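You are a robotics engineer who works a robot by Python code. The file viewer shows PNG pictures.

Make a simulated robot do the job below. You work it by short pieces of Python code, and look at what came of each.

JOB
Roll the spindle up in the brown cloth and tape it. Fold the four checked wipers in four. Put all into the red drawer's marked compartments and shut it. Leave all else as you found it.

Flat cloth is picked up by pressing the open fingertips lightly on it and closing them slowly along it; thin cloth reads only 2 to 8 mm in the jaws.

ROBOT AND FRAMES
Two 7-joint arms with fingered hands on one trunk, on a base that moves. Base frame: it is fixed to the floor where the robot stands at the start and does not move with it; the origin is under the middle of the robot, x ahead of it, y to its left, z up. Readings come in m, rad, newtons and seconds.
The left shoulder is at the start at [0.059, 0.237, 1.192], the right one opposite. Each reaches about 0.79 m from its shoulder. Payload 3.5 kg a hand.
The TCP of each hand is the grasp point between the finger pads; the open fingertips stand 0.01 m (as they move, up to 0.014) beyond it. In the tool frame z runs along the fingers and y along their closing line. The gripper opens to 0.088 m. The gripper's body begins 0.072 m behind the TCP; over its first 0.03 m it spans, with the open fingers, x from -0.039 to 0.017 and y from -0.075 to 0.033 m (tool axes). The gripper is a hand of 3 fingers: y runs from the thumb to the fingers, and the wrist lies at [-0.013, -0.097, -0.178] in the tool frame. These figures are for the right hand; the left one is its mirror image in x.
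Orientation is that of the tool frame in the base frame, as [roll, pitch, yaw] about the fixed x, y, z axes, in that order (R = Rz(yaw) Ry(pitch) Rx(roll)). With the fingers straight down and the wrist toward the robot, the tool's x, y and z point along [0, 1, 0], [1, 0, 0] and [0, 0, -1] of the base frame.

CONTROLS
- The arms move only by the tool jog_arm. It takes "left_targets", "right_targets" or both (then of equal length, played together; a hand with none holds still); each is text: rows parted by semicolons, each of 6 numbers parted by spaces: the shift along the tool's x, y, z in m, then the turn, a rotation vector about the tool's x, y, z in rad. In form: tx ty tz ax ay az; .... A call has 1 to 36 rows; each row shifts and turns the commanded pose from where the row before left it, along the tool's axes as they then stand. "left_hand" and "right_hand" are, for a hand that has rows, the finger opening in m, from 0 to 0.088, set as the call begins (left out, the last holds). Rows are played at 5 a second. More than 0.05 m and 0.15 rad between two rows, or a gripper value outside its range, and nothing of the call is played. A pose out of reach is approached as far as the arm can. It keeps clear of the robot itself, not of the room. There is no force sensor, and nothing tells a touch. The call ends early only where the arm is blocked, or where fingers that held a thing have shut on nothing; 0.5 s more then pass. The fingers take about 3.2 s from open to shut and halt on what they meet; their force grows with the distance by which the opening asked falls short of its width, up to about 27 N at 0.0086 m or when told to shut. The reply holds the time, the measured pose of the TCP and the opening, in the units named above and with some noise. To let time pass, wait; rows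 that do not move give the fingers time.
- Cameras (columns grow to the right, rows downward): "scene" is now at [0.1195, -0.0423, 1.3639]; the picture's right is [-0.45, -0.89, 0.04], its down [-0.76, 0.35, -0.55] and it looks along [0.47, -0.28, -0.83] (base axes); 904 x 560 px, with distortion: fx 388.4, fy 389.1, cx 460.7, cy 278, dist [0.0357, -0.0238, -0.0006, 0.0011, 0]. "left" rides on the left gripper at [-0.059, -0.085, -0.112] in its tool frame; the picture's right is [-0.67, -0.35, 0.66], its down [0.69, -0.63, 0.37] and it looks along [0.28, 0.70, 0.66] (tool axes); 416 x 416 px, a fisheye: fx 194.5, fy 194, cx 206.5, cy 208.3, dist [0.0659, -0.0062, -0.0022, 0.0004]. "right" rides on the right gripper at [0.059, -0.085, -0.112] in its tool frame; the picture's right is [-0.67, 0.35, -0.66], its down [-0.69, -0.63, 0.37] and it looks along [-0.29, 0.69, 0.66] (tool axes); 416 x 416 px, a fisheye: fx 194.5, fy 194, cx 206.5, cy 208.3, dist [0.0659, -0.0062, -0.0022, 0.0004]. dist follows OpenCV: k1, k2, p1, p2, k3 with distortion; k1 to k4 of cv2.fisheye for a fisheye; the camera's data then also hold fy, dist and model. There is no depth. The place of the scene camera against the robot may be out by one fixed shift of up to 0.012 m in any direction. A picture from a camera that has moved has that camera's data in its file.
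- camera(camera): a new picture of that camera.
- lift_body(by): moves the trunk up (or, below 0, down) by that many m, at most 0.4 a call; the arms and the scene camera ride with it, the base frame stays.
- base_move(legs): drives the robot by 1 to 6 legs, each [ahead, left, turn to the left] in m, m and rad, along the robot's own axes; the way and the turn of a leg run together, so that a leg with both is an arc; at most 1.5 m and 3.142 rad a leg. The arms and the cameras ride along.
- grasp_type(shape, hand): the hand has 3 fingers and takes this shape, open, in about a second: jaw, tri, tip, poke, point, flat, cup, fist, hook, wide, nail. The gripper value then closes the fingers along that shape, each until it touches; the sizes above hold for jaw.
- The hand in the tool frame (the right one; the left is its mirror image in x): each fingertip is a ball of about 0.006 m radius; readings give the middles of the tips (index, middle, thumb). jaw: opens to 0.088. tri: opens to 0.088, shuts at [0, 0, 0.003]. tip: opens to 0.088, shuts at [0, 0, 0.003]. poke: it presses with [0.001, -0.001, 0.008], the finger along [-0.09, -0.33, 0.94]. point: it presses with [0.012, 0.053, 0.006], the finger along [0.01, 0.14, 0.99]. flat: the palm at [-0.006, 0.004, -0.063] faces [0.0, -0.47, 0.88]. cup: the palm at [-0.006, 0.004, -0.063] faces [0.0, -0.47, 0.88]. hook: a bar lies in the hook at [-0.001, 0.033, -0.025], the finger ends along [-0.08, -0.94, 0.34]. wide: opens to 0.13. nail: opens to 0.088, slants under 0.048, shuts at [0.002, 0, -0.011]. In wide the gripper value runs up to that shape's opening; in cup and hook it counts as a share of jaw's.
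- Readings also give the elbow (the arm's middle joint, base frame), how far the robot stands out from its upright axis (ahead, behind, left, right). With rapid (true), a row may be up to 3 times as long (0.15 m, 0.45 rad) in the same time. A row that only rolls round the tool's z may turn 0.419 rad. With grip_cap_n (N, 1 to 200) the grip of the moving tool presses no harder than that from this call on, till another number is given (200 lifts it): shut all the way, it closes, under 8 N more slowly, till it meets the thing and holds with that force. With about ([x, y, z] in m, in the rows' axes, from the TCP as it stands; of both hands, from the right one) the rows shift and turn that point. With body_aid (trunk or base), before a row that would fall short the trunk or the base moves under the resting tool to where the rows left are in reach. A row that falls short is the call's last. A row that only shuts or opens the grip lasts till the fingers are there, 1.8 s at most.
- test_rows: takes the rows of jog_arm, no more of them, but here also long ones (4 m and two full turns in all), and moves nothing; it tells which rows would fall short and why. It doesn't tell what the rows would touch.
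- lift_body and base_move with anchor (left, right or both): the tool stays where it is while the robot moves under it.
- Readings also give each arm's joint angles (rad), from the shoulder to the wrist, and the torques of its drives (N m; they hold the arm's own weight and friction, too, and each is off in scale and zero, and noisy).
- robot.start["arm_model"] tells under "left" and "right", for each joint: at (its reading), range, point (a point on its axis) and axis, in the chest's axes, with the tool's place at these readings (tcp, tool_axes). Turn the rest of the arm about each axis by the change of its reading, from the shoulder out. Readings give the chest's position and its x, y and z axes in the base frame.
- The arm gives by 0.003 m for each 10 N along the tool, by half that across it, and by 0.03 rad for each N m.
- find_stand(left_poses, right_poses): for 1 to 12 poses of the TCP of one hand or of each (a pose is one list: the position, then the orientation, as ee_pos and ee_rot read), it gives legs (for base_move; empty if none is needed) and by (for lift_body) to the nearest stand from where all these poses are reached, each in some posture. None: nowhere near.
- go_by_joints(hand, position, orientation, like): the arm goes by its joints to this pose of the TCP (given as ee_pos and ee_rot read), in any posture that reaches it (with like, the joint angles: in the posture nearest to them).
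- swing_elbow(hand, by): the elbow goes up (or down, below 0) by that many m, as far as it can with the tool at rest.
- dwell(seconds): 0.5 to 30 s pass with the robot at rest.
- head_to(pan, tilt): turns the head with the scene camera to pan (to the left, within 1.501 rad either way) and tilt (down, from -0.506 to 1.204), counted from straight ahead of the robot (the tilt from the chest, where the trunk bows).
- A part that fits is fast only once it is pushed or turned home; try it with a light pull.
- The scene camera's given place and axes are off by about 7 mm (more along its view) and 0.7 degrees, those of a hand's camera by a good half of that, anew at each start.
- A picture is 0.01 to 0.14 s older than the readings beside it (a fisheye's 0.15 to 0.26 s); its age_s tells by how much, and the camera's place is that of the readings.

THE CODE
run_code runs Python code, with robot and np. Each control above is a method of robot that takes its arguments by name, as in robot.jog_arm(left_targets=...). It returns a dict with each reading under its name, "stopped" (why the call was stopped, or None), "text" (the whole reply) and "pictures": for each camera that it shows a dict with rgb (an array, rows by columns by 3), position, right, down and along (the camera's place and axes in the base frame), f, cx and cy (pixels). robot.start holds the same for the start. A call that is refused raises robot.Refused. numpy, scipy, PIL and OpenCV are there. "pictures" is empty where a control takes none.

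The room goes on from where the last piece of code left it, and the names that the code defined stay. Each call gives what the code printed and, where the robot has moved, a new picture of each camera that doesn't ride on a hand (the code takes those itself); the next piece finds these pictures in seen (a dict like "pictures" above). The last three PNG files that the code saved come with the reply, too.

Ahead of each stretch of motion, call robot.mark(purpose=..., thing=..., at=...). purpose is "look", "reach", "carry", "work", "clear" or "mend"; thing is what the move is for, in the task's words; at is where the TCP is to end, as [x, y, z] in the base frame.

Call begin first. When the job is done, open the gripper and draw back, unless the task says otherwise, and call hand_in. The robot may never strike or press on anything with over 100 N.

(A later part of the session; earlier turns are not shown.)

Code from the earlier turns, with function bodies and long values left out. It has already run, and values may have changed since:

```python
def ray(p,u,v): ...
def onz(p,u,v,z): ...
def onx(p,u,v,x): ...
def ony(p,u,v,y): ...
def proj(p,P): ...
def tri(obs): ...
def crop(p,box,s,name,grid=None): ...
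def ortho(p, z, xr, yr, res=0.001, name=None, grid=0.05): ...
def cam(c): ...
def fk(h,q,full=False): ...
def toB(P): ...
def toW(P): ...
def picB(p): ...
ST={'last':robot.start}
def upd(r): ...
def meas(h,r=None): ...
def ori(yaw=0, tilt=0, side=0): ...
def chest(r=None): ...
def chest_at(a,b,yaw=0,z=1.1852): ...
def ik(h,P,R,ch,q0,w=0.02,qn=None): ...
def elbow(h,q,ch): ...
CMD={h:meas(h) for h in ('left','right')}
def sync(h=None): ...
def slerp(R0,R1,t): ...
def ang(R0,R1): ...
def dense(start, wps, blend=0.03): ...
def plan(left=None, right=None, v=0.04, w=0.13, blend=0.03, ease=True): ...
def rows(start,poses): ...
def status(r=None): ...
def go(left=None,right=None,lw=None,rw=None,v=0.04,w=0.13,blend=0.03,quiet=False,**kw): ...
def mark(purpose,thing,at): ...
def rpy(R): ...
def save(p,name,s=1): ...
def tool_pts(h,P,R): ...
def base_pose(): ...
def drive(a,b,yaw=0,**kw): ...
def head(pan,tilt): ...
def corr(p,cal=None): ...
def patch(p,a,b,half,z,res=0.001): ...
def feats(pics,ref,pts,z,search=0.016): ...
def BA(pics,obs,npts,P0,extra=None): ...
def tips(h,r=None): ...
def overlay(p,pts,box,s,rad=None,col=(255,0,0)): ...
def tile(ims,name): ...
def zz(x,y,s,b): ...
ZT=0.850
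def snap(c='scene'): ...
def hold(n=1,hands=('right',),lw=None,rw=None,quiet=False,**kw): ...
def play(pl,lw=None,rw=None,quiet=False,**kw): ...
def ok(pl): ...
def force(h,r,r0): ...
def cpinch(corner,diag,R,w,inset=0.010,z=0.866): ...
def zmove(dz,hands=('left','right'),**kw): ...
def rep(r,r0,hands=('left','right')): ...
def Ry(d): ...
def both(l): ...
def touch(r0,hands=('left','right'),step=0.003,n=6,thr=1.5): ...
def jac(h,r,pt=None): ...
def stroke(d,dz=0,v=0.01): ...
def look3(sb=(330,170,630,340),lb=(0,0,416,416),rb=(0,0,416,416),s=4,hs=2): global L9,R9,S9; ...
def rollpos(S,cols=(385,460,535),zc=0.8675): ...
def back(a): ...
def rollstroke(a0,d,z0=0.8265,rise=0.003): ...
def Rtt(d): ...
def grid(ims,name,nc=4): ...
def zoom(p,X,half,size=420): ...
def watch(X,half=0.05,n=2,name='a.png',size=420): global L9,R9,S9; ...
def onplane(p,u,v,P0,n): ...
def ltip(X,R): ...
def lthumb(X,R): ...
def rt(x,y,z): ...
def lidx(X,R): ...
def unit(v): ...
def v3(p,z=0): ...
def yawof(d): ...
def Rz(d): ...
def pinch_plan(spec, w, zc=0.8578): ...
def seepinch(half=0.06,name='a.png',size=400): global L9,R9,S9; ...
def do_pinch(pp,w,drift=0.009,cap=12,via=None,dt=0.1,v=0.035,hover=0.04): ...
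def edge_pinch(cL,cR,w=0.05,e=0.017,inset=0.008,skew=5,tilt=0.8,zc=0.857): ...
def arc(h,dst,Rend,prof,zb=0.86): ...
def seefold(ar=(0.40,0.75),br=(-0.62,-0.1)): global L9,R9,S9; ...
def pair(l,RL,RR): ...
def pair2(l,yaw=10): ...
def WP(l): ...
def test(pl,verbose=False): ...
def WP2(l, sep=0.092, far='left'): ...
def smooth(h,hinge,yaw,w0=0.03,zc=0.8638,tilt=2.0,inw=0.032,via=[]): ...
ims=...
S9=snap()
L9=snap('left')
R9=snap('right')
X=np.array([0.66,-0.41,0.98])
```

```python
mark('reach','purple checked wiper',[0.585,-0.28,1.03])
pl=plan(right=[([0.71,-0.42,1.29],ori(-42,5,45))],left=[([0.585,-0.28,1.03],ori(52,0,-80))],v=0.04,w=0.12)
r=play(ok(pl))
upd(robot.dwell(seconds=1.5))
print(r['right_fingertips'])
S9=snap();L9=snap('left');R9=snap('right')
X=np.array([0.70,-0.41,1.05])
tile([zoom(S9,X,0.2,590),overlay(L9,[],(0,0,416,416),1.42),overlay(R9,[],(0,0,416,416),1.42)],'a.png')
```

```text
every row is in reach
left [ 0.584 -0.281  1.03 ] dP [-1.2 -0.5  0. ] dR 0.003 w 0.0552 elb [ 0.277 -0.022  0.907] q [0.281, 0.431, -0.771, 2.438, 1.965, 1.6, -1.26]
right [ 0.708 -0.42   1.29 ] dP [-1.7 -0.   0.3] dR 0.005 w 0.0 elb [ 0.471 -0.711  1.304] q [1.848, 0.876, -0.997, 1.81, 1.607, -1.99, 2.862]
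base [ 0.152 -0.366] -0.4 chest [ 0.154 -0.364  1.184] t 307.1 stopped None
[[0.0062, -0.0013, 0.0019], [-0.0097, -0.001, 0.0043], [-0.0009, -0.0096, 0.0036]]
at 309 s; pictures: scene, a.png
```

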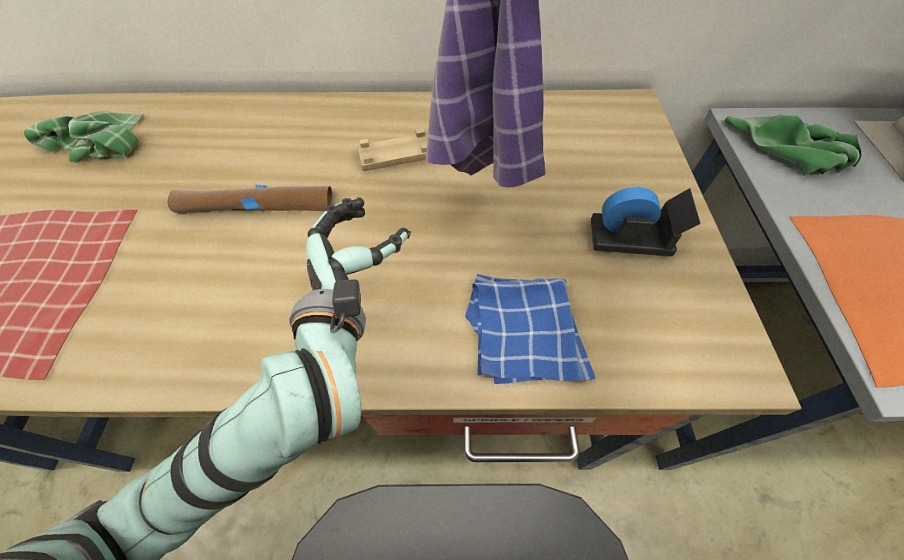

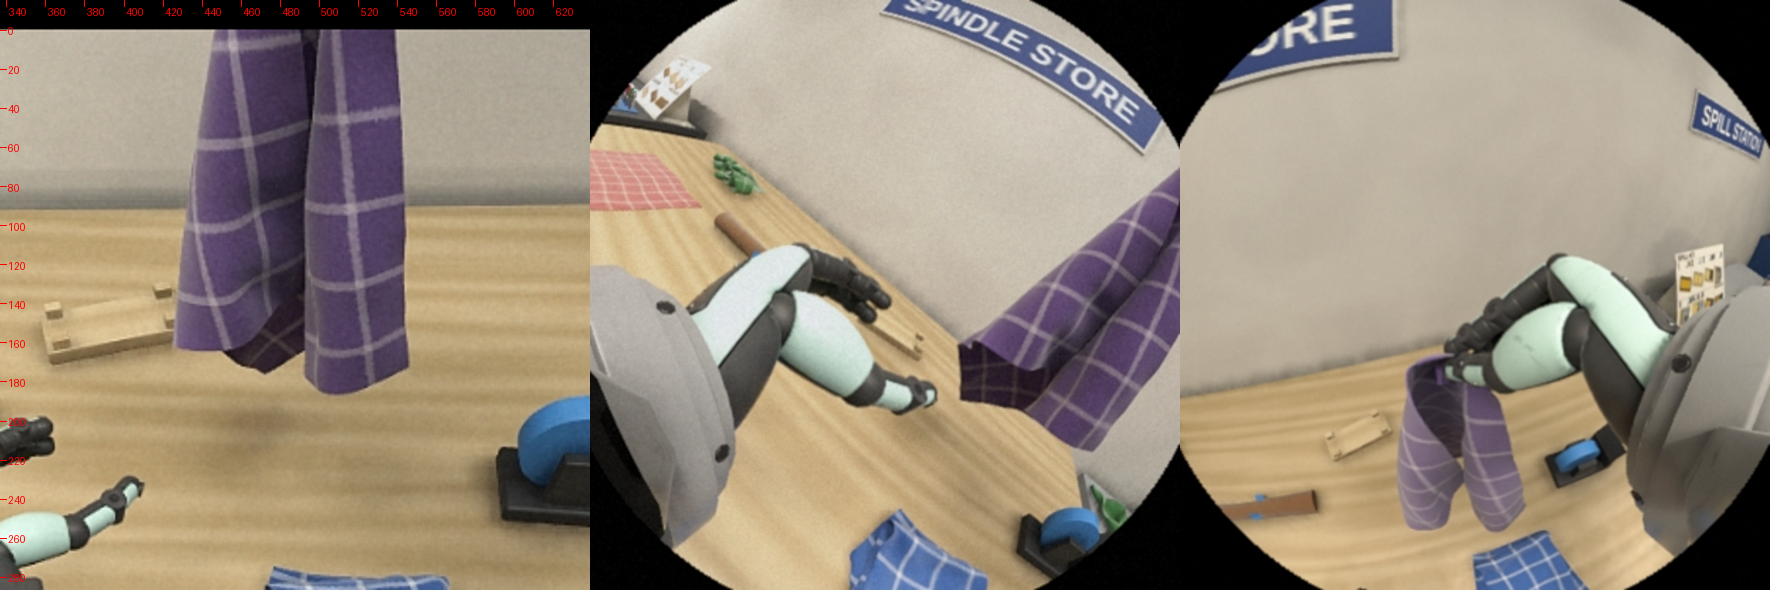

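```python
mark('carry','purple checked wiper',[0.61,-0.08,1.29])
drive(0.05,-0.02,0)
wp=dict(right=[([0.47,-0.10,1.31],ori(-10,0,18)),([0.355,-0.10,1.29],ori(8,-8,0)),([0.36,-0.10,1.10],ori(10,-14,0)),([0.385,-0.10,0.93],ori(10,-18,0)),([0.41,-0.10,0.885],ori(10,-20,0))],
        left=[([0.50,0.12,1.03],ori(20,10,-58)),([0.52,0.17,1.02],ori(-15,12,-30)),([0.53,0.20,1.01],ori(-40,10,-10)),([0.535,0.21,1.0],ori(-55,10,0)),([0.535,0.21,0.99],ori(-60,10,0))])
pl=plan(**wp,v=0.04,w=0.13); test(pl); print(len(pl['left']))
```

```text
left [0.483 0.068 1.03 ] dP [0. 0. 0.] dR 0.000 w 0.0552 elb [0.174 0.324 0.908] q [0.279, 0.435, -0.77, 2.44, 1.97, 1.597, -1.255]
right [ 0.608 -0.071  1.291] dP [0. 0. 0.] dR 0.000 w 0.0 elb [ 0.373 -0.364  1.304] q [1.85, 0.874, -0.997, 1.806, 1.607, -1.99, 2.861]
base [ 0.053 -0.018] -0.3 chest [ 0.054 -0.018  1.184] t 312.2 stopped None
every row is in reach
22
at 313 s; pictures: scene
```

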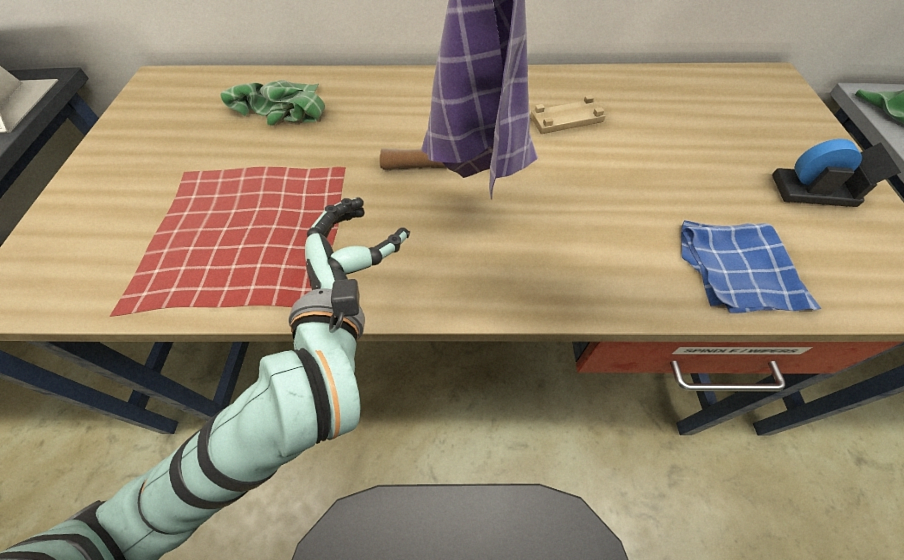

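```python
status(); print(ST['last']['right_fingertips'])
S9=snap();L9=snap('left');R9=snap('right')
X=np.array([0.60,-0.07,1.05])
tile([zoom(S9,X,0.2,590),overlay(L9,[],(0,0,416,416),1.42),overlay(R9,[],(0,0,416,416),1.42)],'a.png')
```

```text
left [0.483 0.068 1.03 ] dP [0. 0. 0.] dR 0.000 w 0.0552 elb [0.174 0.324 0.908] q [0.279, 0.435, -0.77, 2.44, 1.97, 1.597, -1.255]
right [ 0.608 -0.071  1.291] dP [0. 0. 0.] dR 0.000 w 0.0 elb [ 0.373 -0.364  1.304] q [1.85, 0.874, -0.997, 1.806, 1.607, -1.99, 2.861]
base [ 0.053 -0.018] -0.3 chest [ 0.054 -0.018  1.184] t 312.2 stopped None
[[0.0062, -0.0013, 0.0019], [-0.0097, -0.001, 0.0043], [-0.0009, -0.0096, 0.0036]]
at 316 s; pictures: a.png
```

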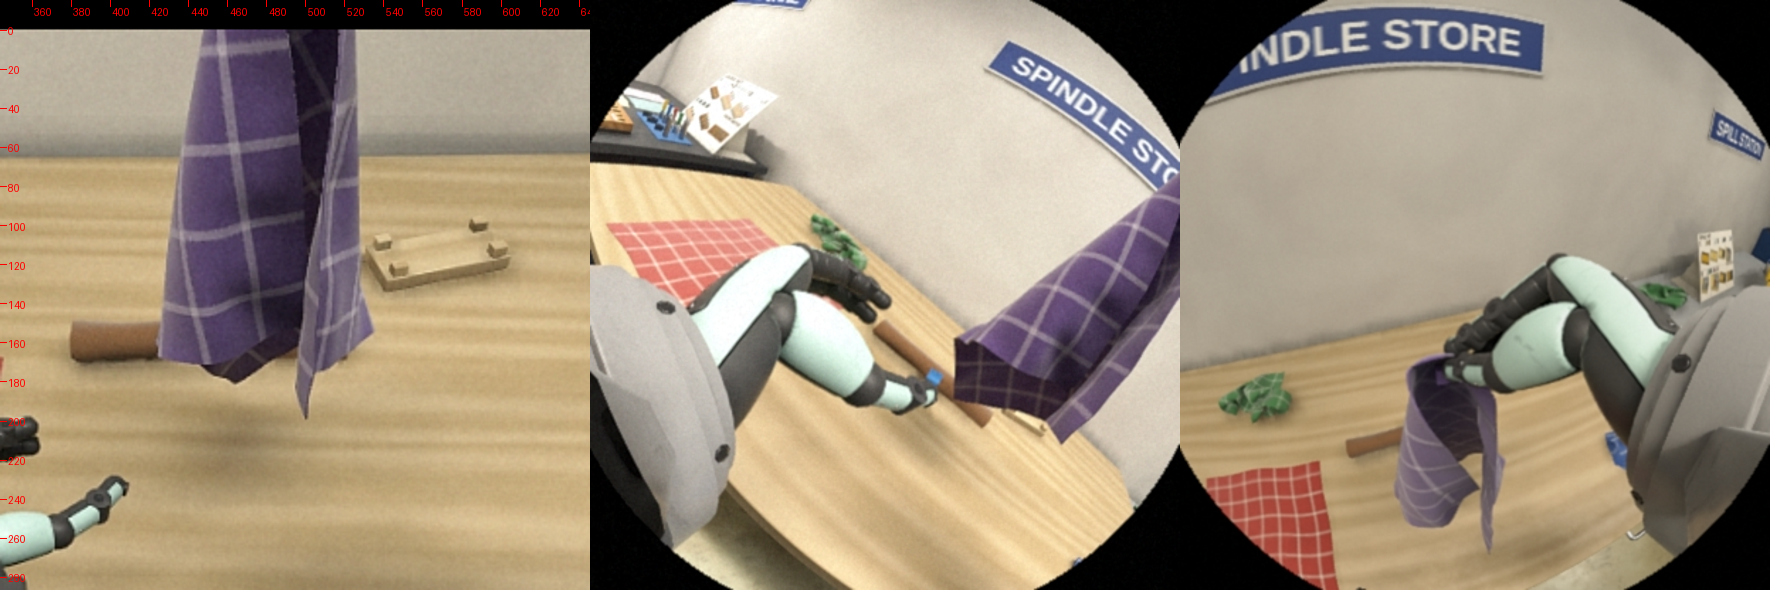

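```python
mark('work','purple checked wiper',[0.41,-0.10,0.885])
wp=dict(right=[([0.47,-0.10,1.31],ori(-10,0,18)),([0.355,-0.10,1.29],ori(8,-8,0)),([0.36,-0.10,1.10],ori(10,-14,0)),([0.385,-0.10,0.93],ori(10,-18,0)),([0.41,-0.10,0.885],ori(10,-20,0))],
        left=[([0.50,0.12,1.03],ori(20,10,-58)),([0.52,0.17,1.02],ori(-15,12,-30)),([0.53,0.20,1.01],ori(-40,10,-10)),([0.535,0.21,1.0],ori(-55,10,0)),([0.535,0.21,0.99],ori(-60,10,0))])
r=play(ok(plan(**wp,v=0.04,w=0.13)))
print(r['right_fingertips'])
S9=snap();L9=snap('left');R9=snap('right')
X=np.array([0.40,-0.10,0.78])
tile([zoom(S9,X,0.2,590),overlay(L9,[],(0,0,416,416),1.42),overlay(R9,[],(0,0,416,416),1.42)],'a.png')
```

```text
every row is in reach
left [0.535 0.21  0.99 ] dP [-0.2  0.5  0.3] dR 0.006 w 0.0554 elb [0.261 0.468 1.273] q [1.695, 1.487, -1.868, 1.918, 2.538, -0.468, -0.785]
right [ 0.409 -0.1    0.885] dP [-0.6 -0.1  0.1] dR 0.004 w 0.0 elb [ 0.344 -0.404  1.072] q [1.044, 0.77, -1.141, 2.189, 1.513, -1.95, 1.983]
base [ 0.053 -0.018] -0.3 chest [ 0.054 -0.018  1.184] t 321.3 stopped None
[[0.0066, -0.0009, 0.0021], [-0.0097, -0.001, 0.0043], [-0.0009, -0.0096, 0.0036]]
at 322 s; pictures: scene, a.png
```

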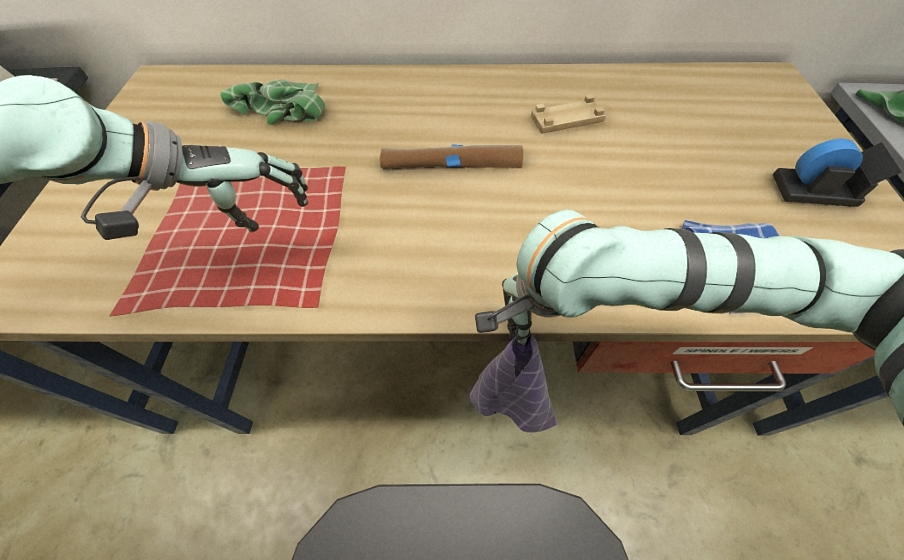

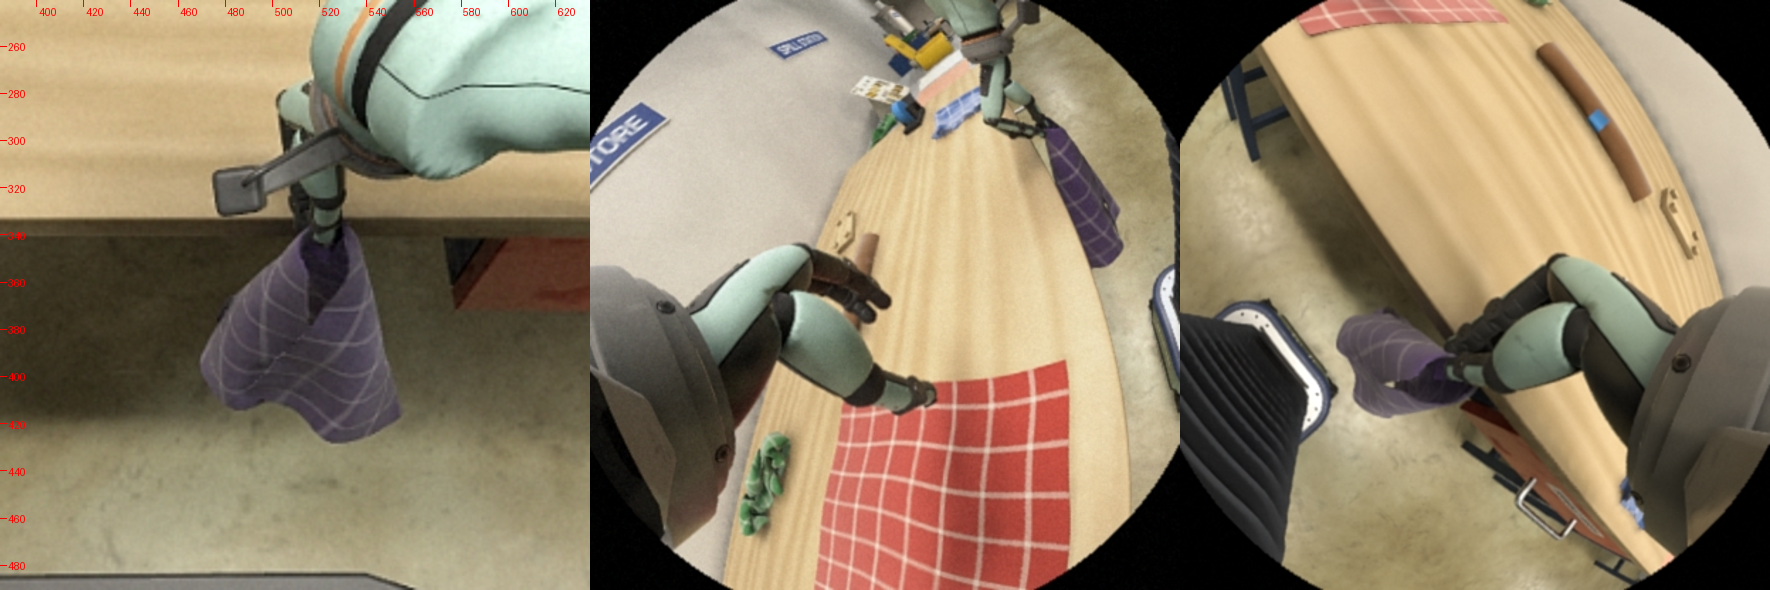

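```python
mark('work','purple checked wiper',[0.54,-0.10,0.866])
r=play(ok(plan(right=[([0.435,-0.10,0.868],ori(10,-25,0)),([0.54,-0.10,0.866],ori(10,-25,0))],v=0.02,blend=0.01)))
print(r['right_fingertips'])
S9=snap();L9=snap('left');R9=snap('right')
X=np.array([0.45,-0.10,0.83])
tile([zoom(S9,X,0.16,590),zoom(L9,X,0.16,590),overlay(R9,[],(0,120,296,416),2)],'a.png')
```

```text
every row is in reach
left [0.535 0.211 0.99 ] dP [-0.2  0.6  0.2] dR 0.006 w 0.0554 elb [0.261 0.468 1.273] q [1.695, 1.487, -1.868, 1.92, 2.536, -0.466, -0.784]
right [ 0.54  -0.1    0.866] dP [-0.1  0.4  0.4] dR 0.004 w 0.0 elb [ 0.369 -0.356  1.073] q [1.122, 0.611, -1.045, 1.569, 1.552, -1.77, 1.463]
base [ 0.053 -0.018] -0.3 chest [ 0.055 -0.017  1.184] t 324.6 stopped None
[[0.0066, -0.0009, 0.0021], [-0.01, 0.0, 0.0044], [-0.0009, -0.0096, 0.0036]]
at 325 s; pictures: scene, a.png
```

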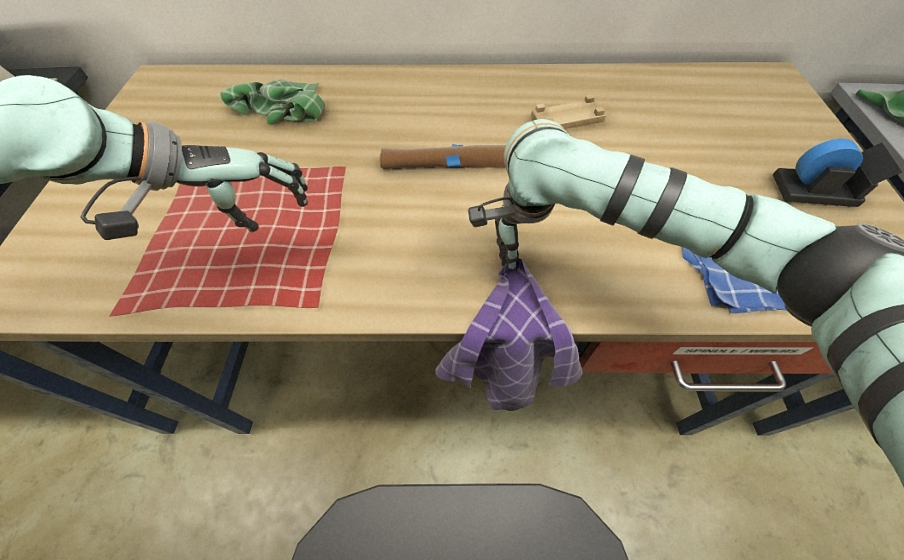

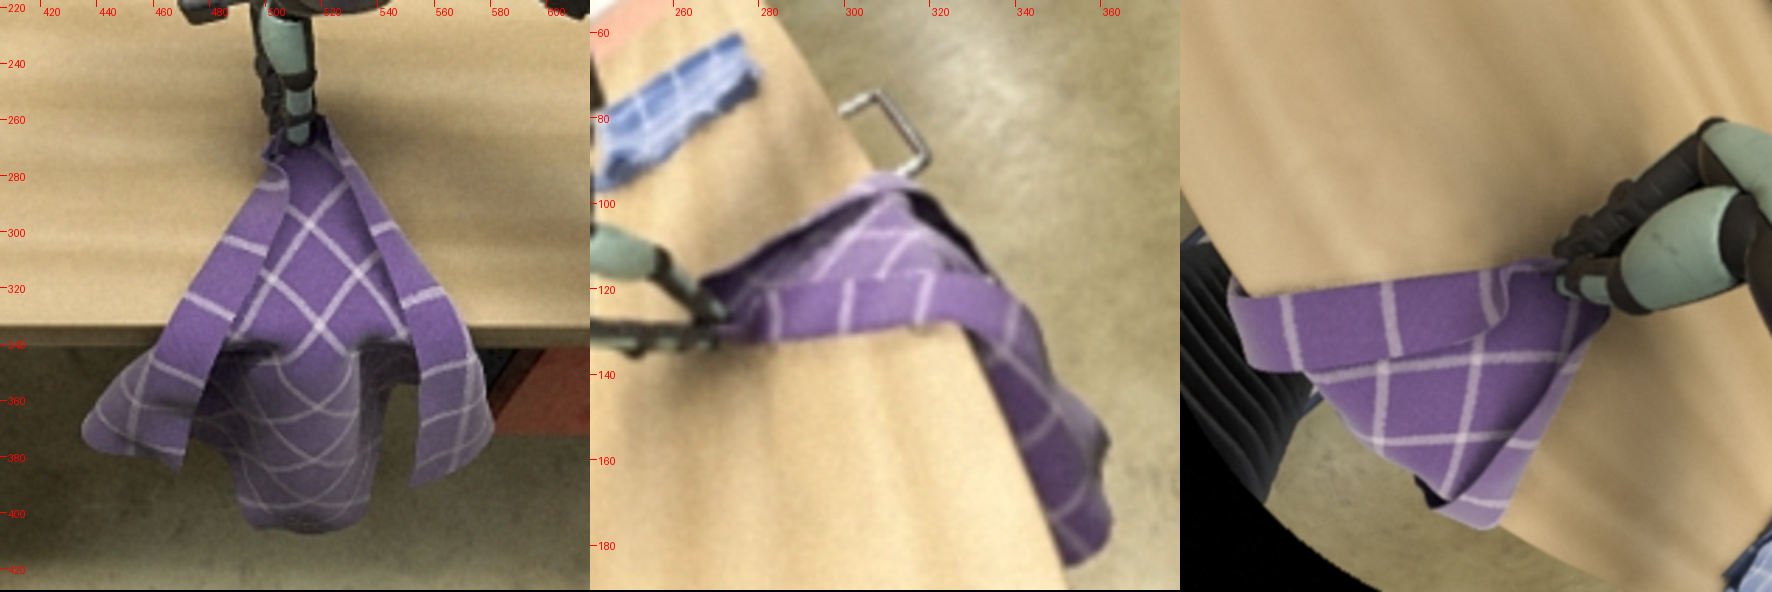

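```python
mark('work','purple checked wiper',[0.725,-0.10,0.868])
r=play(ok(plan(right=[([0.725,-0.10,0.868],ori(8,0,0))],v=0.025)))
print(r['right_fingertips'])
S9=snap();L9=snap('left');R9=snap('right')
X=np.array([0.5,-0.07,0.85])
tile([zoom(L9,X,0.2,700),overlay(R9,[],(0,120,296,416),2.4)],'a.png')
ortho(S9,ZT+0.003,(0.36,0.78),(-0.35,0.2),0.0005,'c.png',0.02);
```

```text
every row is in reach
left [0.535 0.211 0.99 ] dP [-0.2  0.6  0.2] dR 0.006 w 0.0554 elb [0.261 0.468 1.274] q [1.693, 1.487, -1.868, 1.92, 2.536, -0.464, -0.784]
right [ 0.725 -0.1    0.868] dP [ 0.1 -0.3  0.3] dR 0.007 w 0.0 elb [ 0.389 -0.284  1.08 ] q [1.223, 0.382, -0.958, 0.911, 1.025, -1.134, 0.974]
base [ 0.053 -0.018] -0.3 chest [ 0.055 -0.017  1.184] t 328.0 stopped None
[[0.0066, -0.0009, 0.0021], [-0.01, 0.0, 0.0044], [-0.0009, -0.0096, 0.0036]]
at 329 s; pictures: scene, a.png, c.png
```

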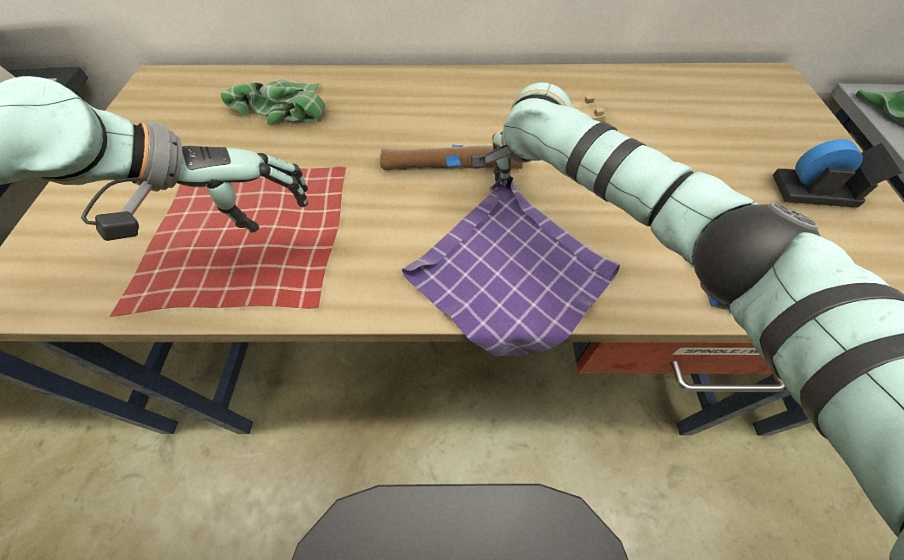

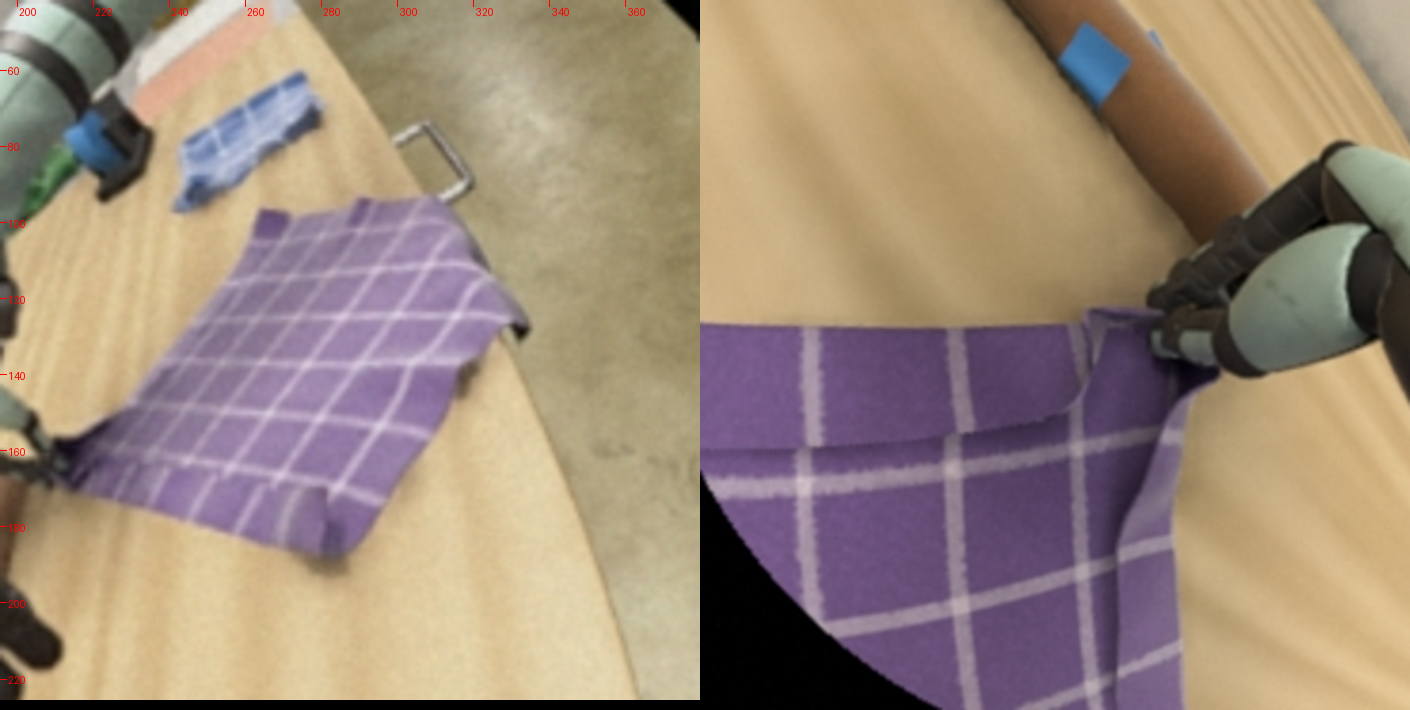

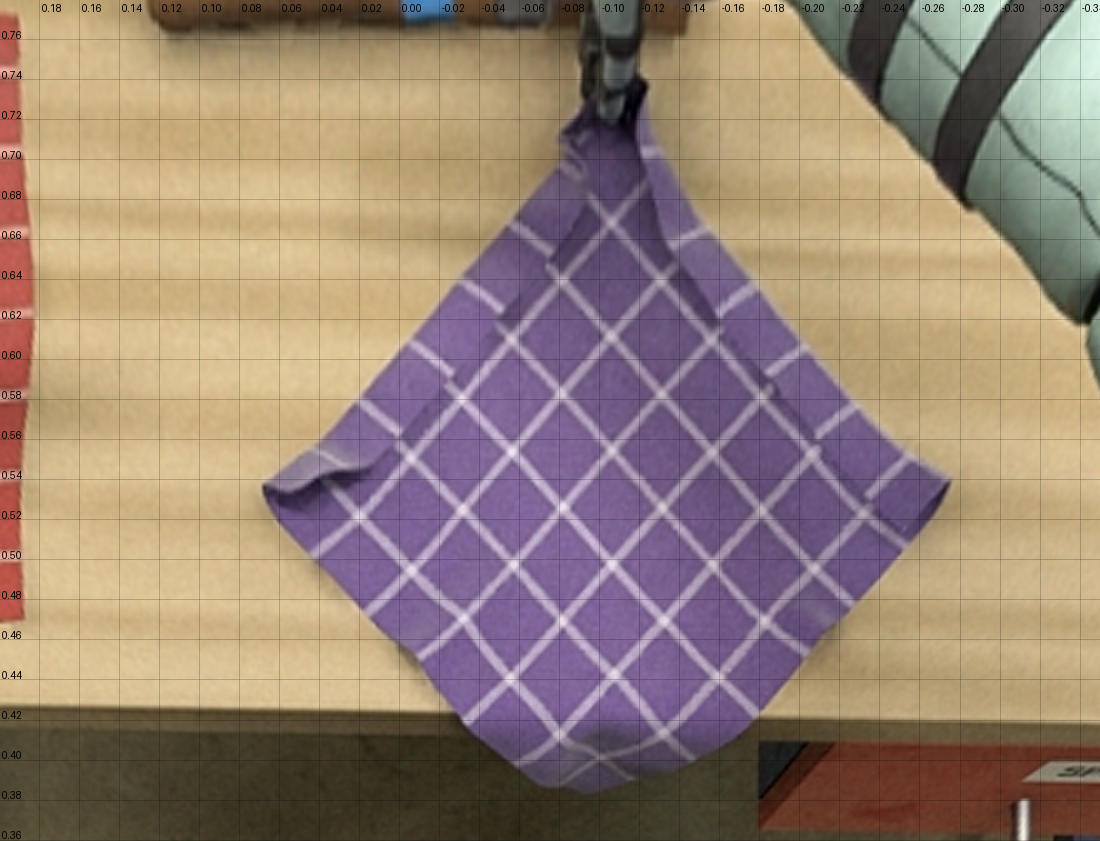

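```python
X=np.array([0.535,0.045,0.86])
tile([zoom(S9,X,0.05,700),zoom(L9,X,0.05,700)],'a.png')
```

```text
at 329 s; pictures: a.png
```

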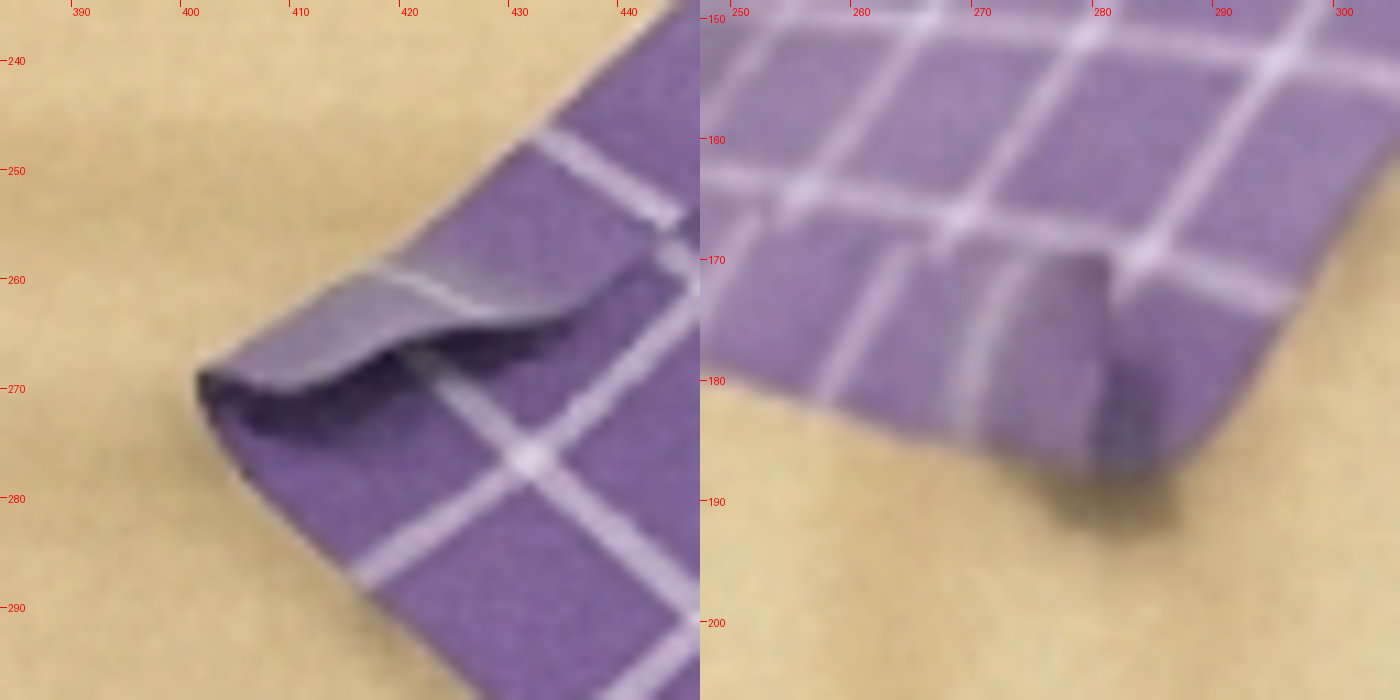

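```python
print('tip',tri([(S9,410,270.5),(L9,281.5,169.5)]))
print('tip alt',tri([(S9,424,264),(L9,281.5,169.5)]))
print('fold end',tri([(S9,401.5,268.5),(L9,281,187)]))
print('line7 at edge',tri([(S9,428,263.5),(L9,274,169.5)]))
print('line7 at fold',tri([(S9,417,258.5),(L9,269.5,185.5)]))
print('line6 at edge',tri([(S9,445,254.5),(L9,265,169)]))
print('line6 at fold',tri([(S9,432.5,246.5),(L9,257,182)]))
print('cross',tri([(S9,432,276.3),(L9,284.5,169)]))
```

```text
tip (array([0.515, 0.051, 0.881]), [0.0004, 0.0004])
tip alt (array([0.527, 0.033, 0.869]), [0.0062, 0.0062])
fold end (array([0.53 , 0.067, 0.863]), [0.001, 0.001])
line7 at edge (array([0.537, 0.026, 0.866]), [0.0007, 0.0007])
line7 at fold (array([0.555, 0.045, 0.854]), [0.0008, 0.0008])
line6 at edge (array([0.561, 0.   , 0.855]), [0.001, 0.001])
line6 at fold (array([0.582, 0.021, 0.851]), [0.0001, 0.0001])
cross (array([0.523, 0.021, 0.851]), [0.0005, 0.0005])
at 329 s; pictures: none, as the robot has not moved
```

```python
R=ori(8,32); P=np.array([0.5335,0.050,0.8716]); dz=ori(12,42)[:,2]
mark('reach','purple checked wiper',P)
r=play(ok(plan(left=[(P-dz*0.07+[0,0.02,0.01],ori(-5,30)),(P-dz*0.035,R),(P,R)],v=[0.04,0.025,0.012],blend=0.015)),lw=0.024)
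S9=snap();L9=snap('left');R9=snap('right')
tile([zoom(S9,P,0.05,600),zoom(L9,P,0.05,600)],'a.png')
```

```text
every row is in reach
left [0.534 0.05  0.871] dP [ 0.6 -0.4 -0.2] dR 0.004 w 0.0252 elb [0.409 0.257 1.151] q [1.515, 0.504, -1.984, 1.962, 2.562, 2.143, -1.546]
right [ 0.725 -0.101  0.868] dP [ 0.4 -1.4  0. ] dR 0.005 w 0.0 elb [ 0.389 -0.284  1.082] q [1.229, 0.386, -0.974, 0.911, 1.031, -1.127, 0.981]
base [ 0.053 -0.018] -0.3 chest [ 0.055 -0.019  1.185] t 332.2 stopped None
at 332 s; pictures: scene, a.png
```

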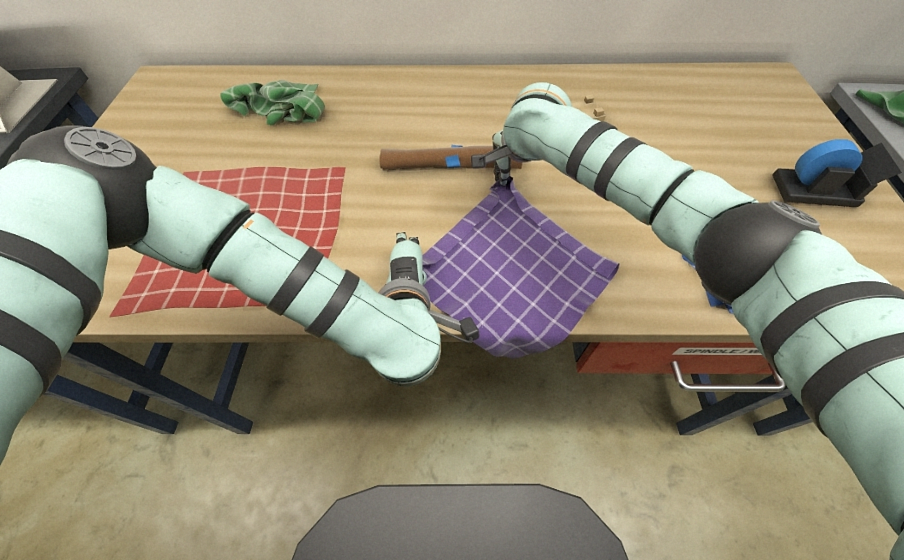

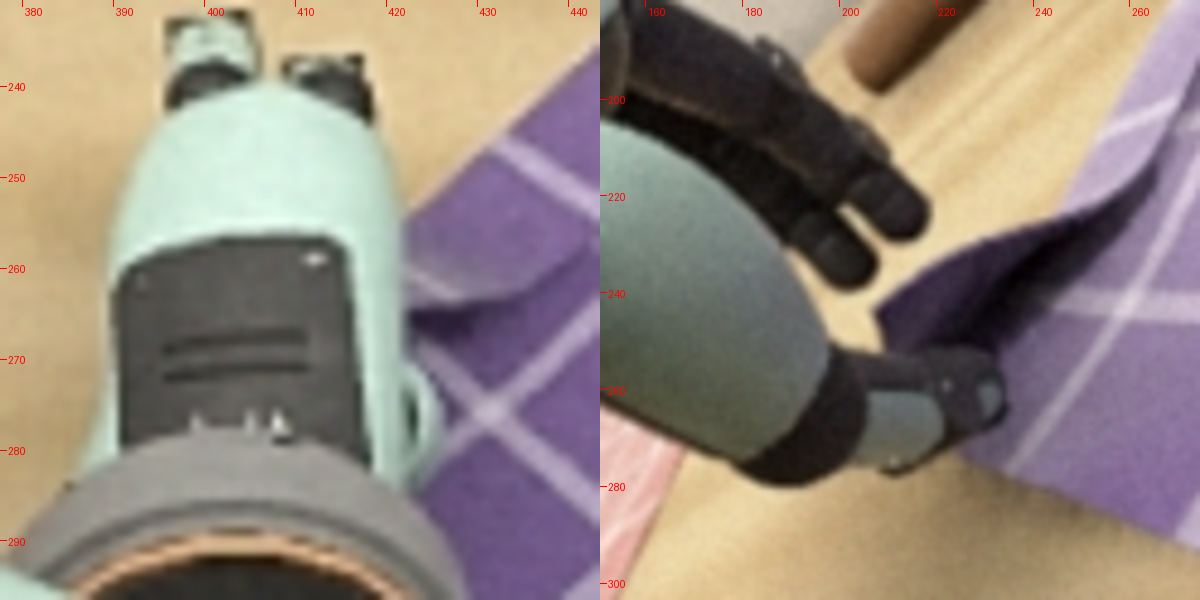

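```python
r=hold(4,hands=('left',),lw=0.0,quiet=True); print(r['left_fingertips'],r['left_width'])
mark('work','purple checked wiper',[0.52,-0.085,1.16])
wp=dict(left=[([0.545,0.06,0.91],ori(4,26,-8)),([0.55,0.055,1.03],ori(0,12,-25)),([0.52,0.046,1.16],ori(0,0,-35))],
        right=[([0.715,-0.11,0.91],ori(6,0,6)),([0.63,-0.18,1.03],ori(3,0,22)),([0.52,-0.216,1.16],ori(0,0,35))])
for i in range(3): print(np.linalg.norm(np.array(wp['left'][i][0])-wp['right'][i][0]))
print(np.linalg.norm(CMD['left'][0]-CMD['right'][0]))
r=play(ok(plan(**wp,v=[0.02,0.035,0.035])))
print(r['left_fingertips'],r['right_fingertips'])
S9=snap();L9=snap('left');R9=snap('right')
tile([overlay(L9,[],(0,0,416,416),2),overlay(R9,[],(0,0,416,416),2)],'a.png')
```

```text
[[-0.0046, 0.0003, 0.0037], [0.0066, -0.0011, 0.0044], [0.0002, -0.0083, 0.0029]] 0.0
0.24041630560342608
0.24824383174612816
0.262
0.24328010605061814
left hand would fall short: row 11 (row 11: joint 5, 7 at its end (1 is at the shoulder); short by 0.009 m and 0.017 rad; another posture of the arm reaches the last pose; with body_aid the robot looks for a place from which the rows are in reach)
Traceback (most recent call last):
  File "code121", line 8, in <module>
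    r=play(ok(plan(**wp,v=[0.02,0.035,0.035])))
           ~~^^^^^^^^^^^^^^^^^^^^^^^^^^^^^^^^^
  File "code19", line 19, in ok
    if 'every row is in reach' not in r['text']: raise RuntimeError('not in reach')
                                                 ^^^^^^^^^^^^^^^^^^^^^^^^^^^^^^^^^^
RuntimeError: not in reach
at 335 s; pictures: scene
```

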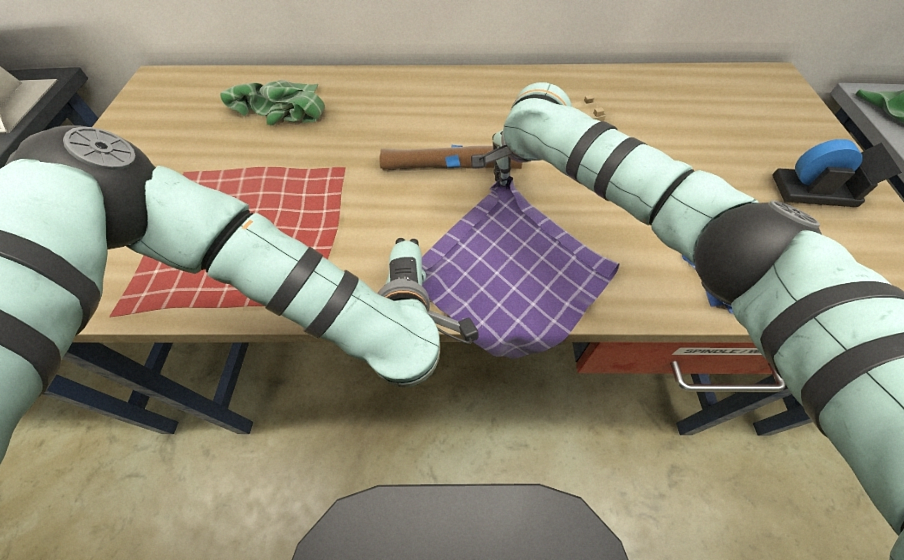

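```python
def tl(l,h='left'):
    pl=plan(**{h:l},v=0.05,w=0.14)
    r=test(pl)
for yaw,t,s in [(0,10,-25),(-15,10,-20),(-30,10,-10),(-30,0,-20),(0,20,-30),(-20,20,-20),(0,0,0),(0,0,-15)]:
    print((yaw,t,s),end=' ')
    R=ori(yaw,t,s)
    tl([([0.55,0.055,1.03],slerp(CMD['left'][1],R,0.6)),([0.52,0.046,1.16],R),([0.39,0.046,1.15],R),([0.41,0.046,0.89],R),([0.735,0.046,0.885],R)])
```

```text
(0, 10, -25) left hand would fall short: row 9, 10, 11, 12, 13, 17, 18, 19, 20, 21 (row 9: joint 4, 6, 7 at its end (1 is at the shoulder); short by 0.04 m and 0.0 rad; another posture of the arm reaches the last pose; with body_aid the robot looks for a place from which the rows are in reach)
(-15, 10, -20) left hand would fall short: row 5, 6, 9, 15, 16, 17, 18, 19, 20, 21 (row 5: joint 5, 7 at its end (1 is at the shoulder); short by 0.025 m and 0.07 rad; another posture of the arm reaches the last pose; with body_aid the robot looks for a place from which the rows are in reach)
(-30, 10, -10) left hand would fall short: row 5, 6, 7, 21 (row 5: joint 5, 7 at its end (1 is at the shoulder); short by 0.05 m and 0.14 rad; another posture of the arm reaches the last pose; with body_aid the robot looks for a place from which the rows are in reach)
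(-30, 0, -20) left hand would fall short: row 5, 6, 7, 8, 21, 22 (row 5: joint 5, 7 at its end (1 is at the shoulder); short by 0.03 m and 0.122 rad; the last pose is in reach with the trunk moved by -0.1 m; with body_aid the robot looks for a place from which the rows are in reach)
(0, 20, -30) left hand would fall short: row 8, 9, 10, 15, 16, 17, 18, 19, 20, 21 (row 8: joint 4, 7 at its end (1 is at the shoulder); short by 0.026 m and 0.0 rad; another posture of the arm reaches the last pose; with body_aid the robot looks for a place from which the rows are in reach)
(-20, 20, -20) left hand would fall short: row 5, 6, 8, 9, 21 (row 5: joint 5, 7 at its end (1 is at the shoulder); short by 0.037 m and 0.087 rad; another posture of the arm reaches the last pose; with body_aid the robot looks for a place from which the rows are in reach)
(0, 0, 0) left hand would fall short: row 6, 7, 8, 9, 20, 21 (row 6: joint 5, 7 at its end (1 is at the shoulder); short by 0.011 m and 0.017 rad; another posture of the arm reaches the last pose; with body_aid the robot looks for a place from which the rows are in reach)
(0, 0, -15) left hand would fall short: row 7, 8, 9, 18, 19, 20 (row 7: joint 5, 7 at its end (1 is at the shoulder); short by 0.011 m and 0.017 rad; another posture of the arm reaches the last pose; with body_aid the robot looks for a place from which the rows are in reach)
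at 335 s; pictures: scene
```

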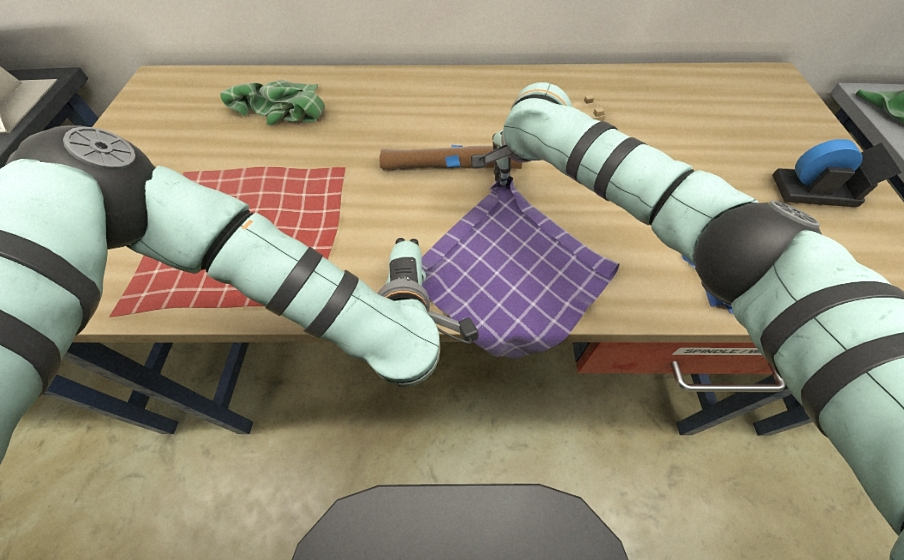

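```python
def tq(wp,v=0.045,w=0.14):
    pl=plan(**wp,v=v,w=w)
    n=len(next(iter(pl.values()))); step=int(np.ceil(n/36)); idx=list(range(step-1,n,step))
    if idx[-1]!=n-1: idx=idx[:35]+[n-1]
    r=robot.test_rows(**{h+'_targets':rows(CMD[h],[ps[i] for i in idx]) for h,ps in pl.items()})
    t=r['text']
    return n,('OK' if 'every row is in reach' in t else ' | '.join(l[:110] for l in t.split('\n') if 'fall short' in l))
Rf=ori(0,0,-35)
for y1,t1 in [(-50,20),(-60,10),(-60,25),(-75,15),(-45,35)]:
  for z1 in (0.93,1.0):
    l=[([0.545,0.07,z1],ori(y1,t1)),([0.55,0.06,z1+0.06],ori(y1,-8)),([0.52,0.046,1.16],Rf),([0.39,0.046,1.15],Rf),([0.41,0.046,0.89],Rf),([0.72,0.046,0.885],Rf)]
    print(y1,t1,z1,tq(dict(left=l)))
```

```text
-50 20 0.93 (33, 'left hand would fall short: row 20, 21, 22, 23, 24, 25 (row 20: joint 4 at its end (1 is at the shoulder); sho')
-50 20 1.0 (33, 'left hand would fall short: row 20, 21, 22, 23, 24, 25 (row 20: joint 4 at its end (1 is at the shoulder); sho')
-60 10 0.93 (35, 'left hand would fall short: row 18, 22, 23, 24, 25 (row 18: joint 3 at its end (1 is at the shoulder); short b')
-60 10 1.0 (35, 'left hand would fall short: row 19, 22, 23, 24, 25, 26 (row 19: joint 3 at its end (1 is at the shoulder); sho')
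-60 25 0.93 (36, 'left hand would fall short: row 23, 24, 25, 26, 27, 28 (row 23: joint 4 at its end (1 is at the shoulder); sho')
-60 25 1.0 (36, 'left hand would fall short: row 20, 23, 24, 25, 26 (row 20: joint 3 at its end (1 is at the shoulder); short b')
-75 15 0.93 (39, 'left hand would fall short: row 13, 14, 15, 16 (row 13: joint 4 at its end (1 is at the shoulder); short by 0.')
-75 15 1.0 (38, 'left hand would fall short: row 13, 14, 15, 16 (row 13: joint 4 at its end (1 is at the shoulder); short by 0.')
-45 35 0.93 (34, 'left hand would fall short: row 21, 22, 23, 24, 25, 26 (row 21: joint 3, 4 at its end (1 is at the shoulder); ')
-45 35 1.0 (33, 'left hand would fall short: row 20, 21, 22, 23, 24, 25 (row 20: joint 4 at its end (1 is at the shoulder); sho')
at 335 s; pictures: scene
```

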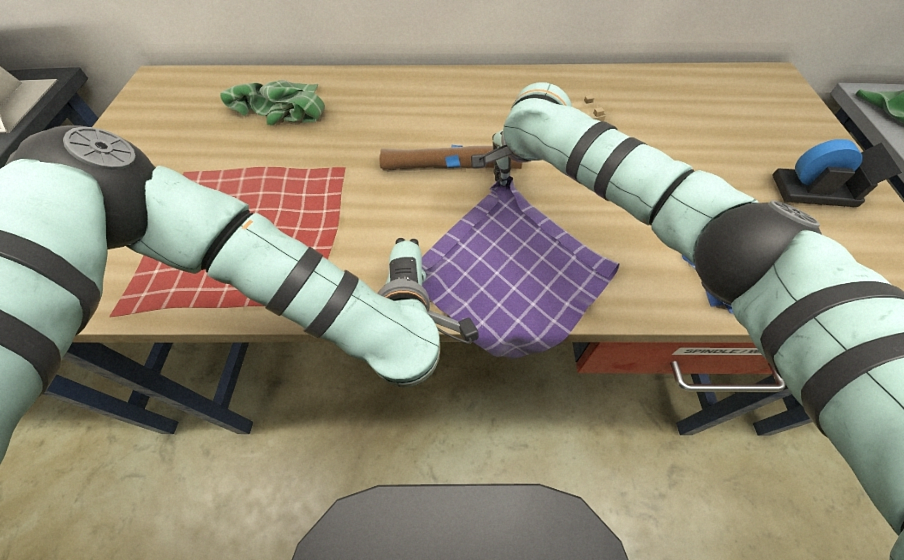

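```python
bL,bR=0.046,-0.216
def WP3(l):
    return dict(left=[([a,bL,z],ori(0,t,-s)) for a,z,t,s in l],right=[([a,bR,z],ori(0,t,s)) for a,z,t,s in l])
def cat(*ws): return {h:sum([w[h] for w in ws],[]) for h in ws[0]}
up=dict(left=[([0.54,0.058,0.90],ori(-8,29)),([0.55,0.062,0.97],ori(-48,20)),([0.55,0.058,1.04],ori(-46,-6,-4))],
        right=[([0.718,-0.105,0.90],ori(7,0,4)),([0.685,-0.135,0.97],ori(5,0,12)),([0.62,-0.18,1.04],ori(3,0,22))])
for i in range(3): print(np.linalg.norm(np.array(up['left'][i][0])-up['right'][i][0]))
print(tq(cat(up,WP3([(0.52,1.16,-5,35)]))))
for t in (-20,-28):
    print(t,tq(cat(up,WP3([(0.52,1.16,-5,35),(0.39,1.15,t,35),(0.40,0.92,t,35),(0.44,0.875,t,35),(0.725,0.88,0,35)]))))
```

```text
0.24135658267385204
0.23881792227552773
0.2480806320533709
(18, 'OK')
-20 (33, 'OK')
-28 (33, 'OK')
at 335 s; pictures: scene
```

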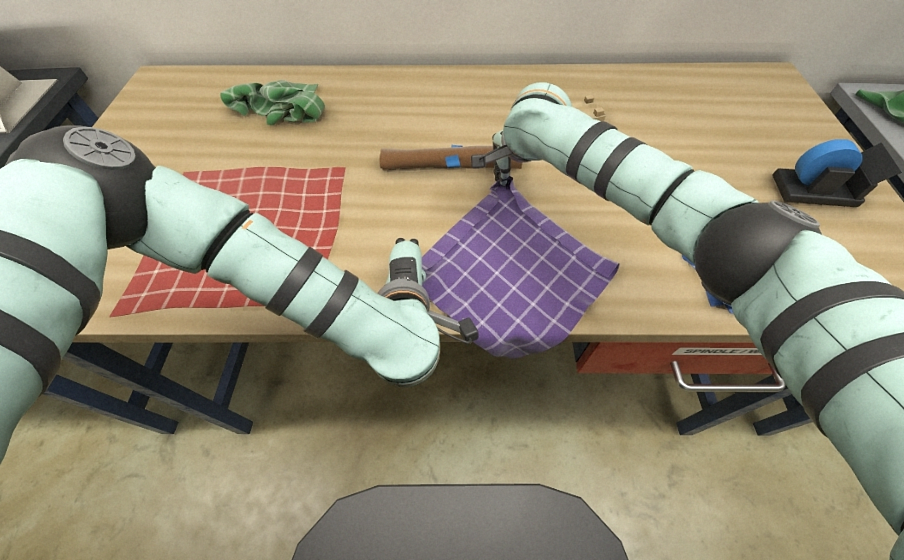

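```python
mark('work','purple checked wiper',[0.52,-0.085,1.16])
r=play(ok(plan(**cat(up,WP3([(0.52,1.16,-8,35)])),v=[0.02,0.035,0.035,0.035],w=0.13)))
print(r['left_fingertips'],r['right_fingertips'])
S9=snap();L9=snap('left');R9=snap('right')
tile([overlay(L9,[],(0,0,416,416),2),overlay(R9,[],(0,0,416,416),2)],'a.png')
```

```text
every row is in reach
left [0.52  0.047 1.16 ] dP [-0.1  0.6  0. ] dR 0.006 w 0.0 elb [0.246 0.309 1.465] q [2.749, 0.956, -2.567, 2.051, 2.588, -0.209, 0.984]
right [ 0.519 -0.216  1.161] dP [-0.5  0.2  0.5] dR 0.004 w 0.0 elb [ 0.258 -0.519  1.199] q [1.066, 1.368, -0.466, 2.021, 2.044, -1.447, 1.585]
base [ 0.053 -0.018] -0.3 chest [ 0.054 -0.019  1.184] t 340.1 stopped None
[[-0.0051, -0.0001, 0.0025], [0.0066, -0.0011, 0.0044], [0.0004, -0.0089, 0.0036]] [[0.0066, -0.0009, 0.0021], [-0.01, 0.0, 0.0044], [-0.0009, -0.0096, 0.0036]]
at 341 s; pictures: scene, a.png
```

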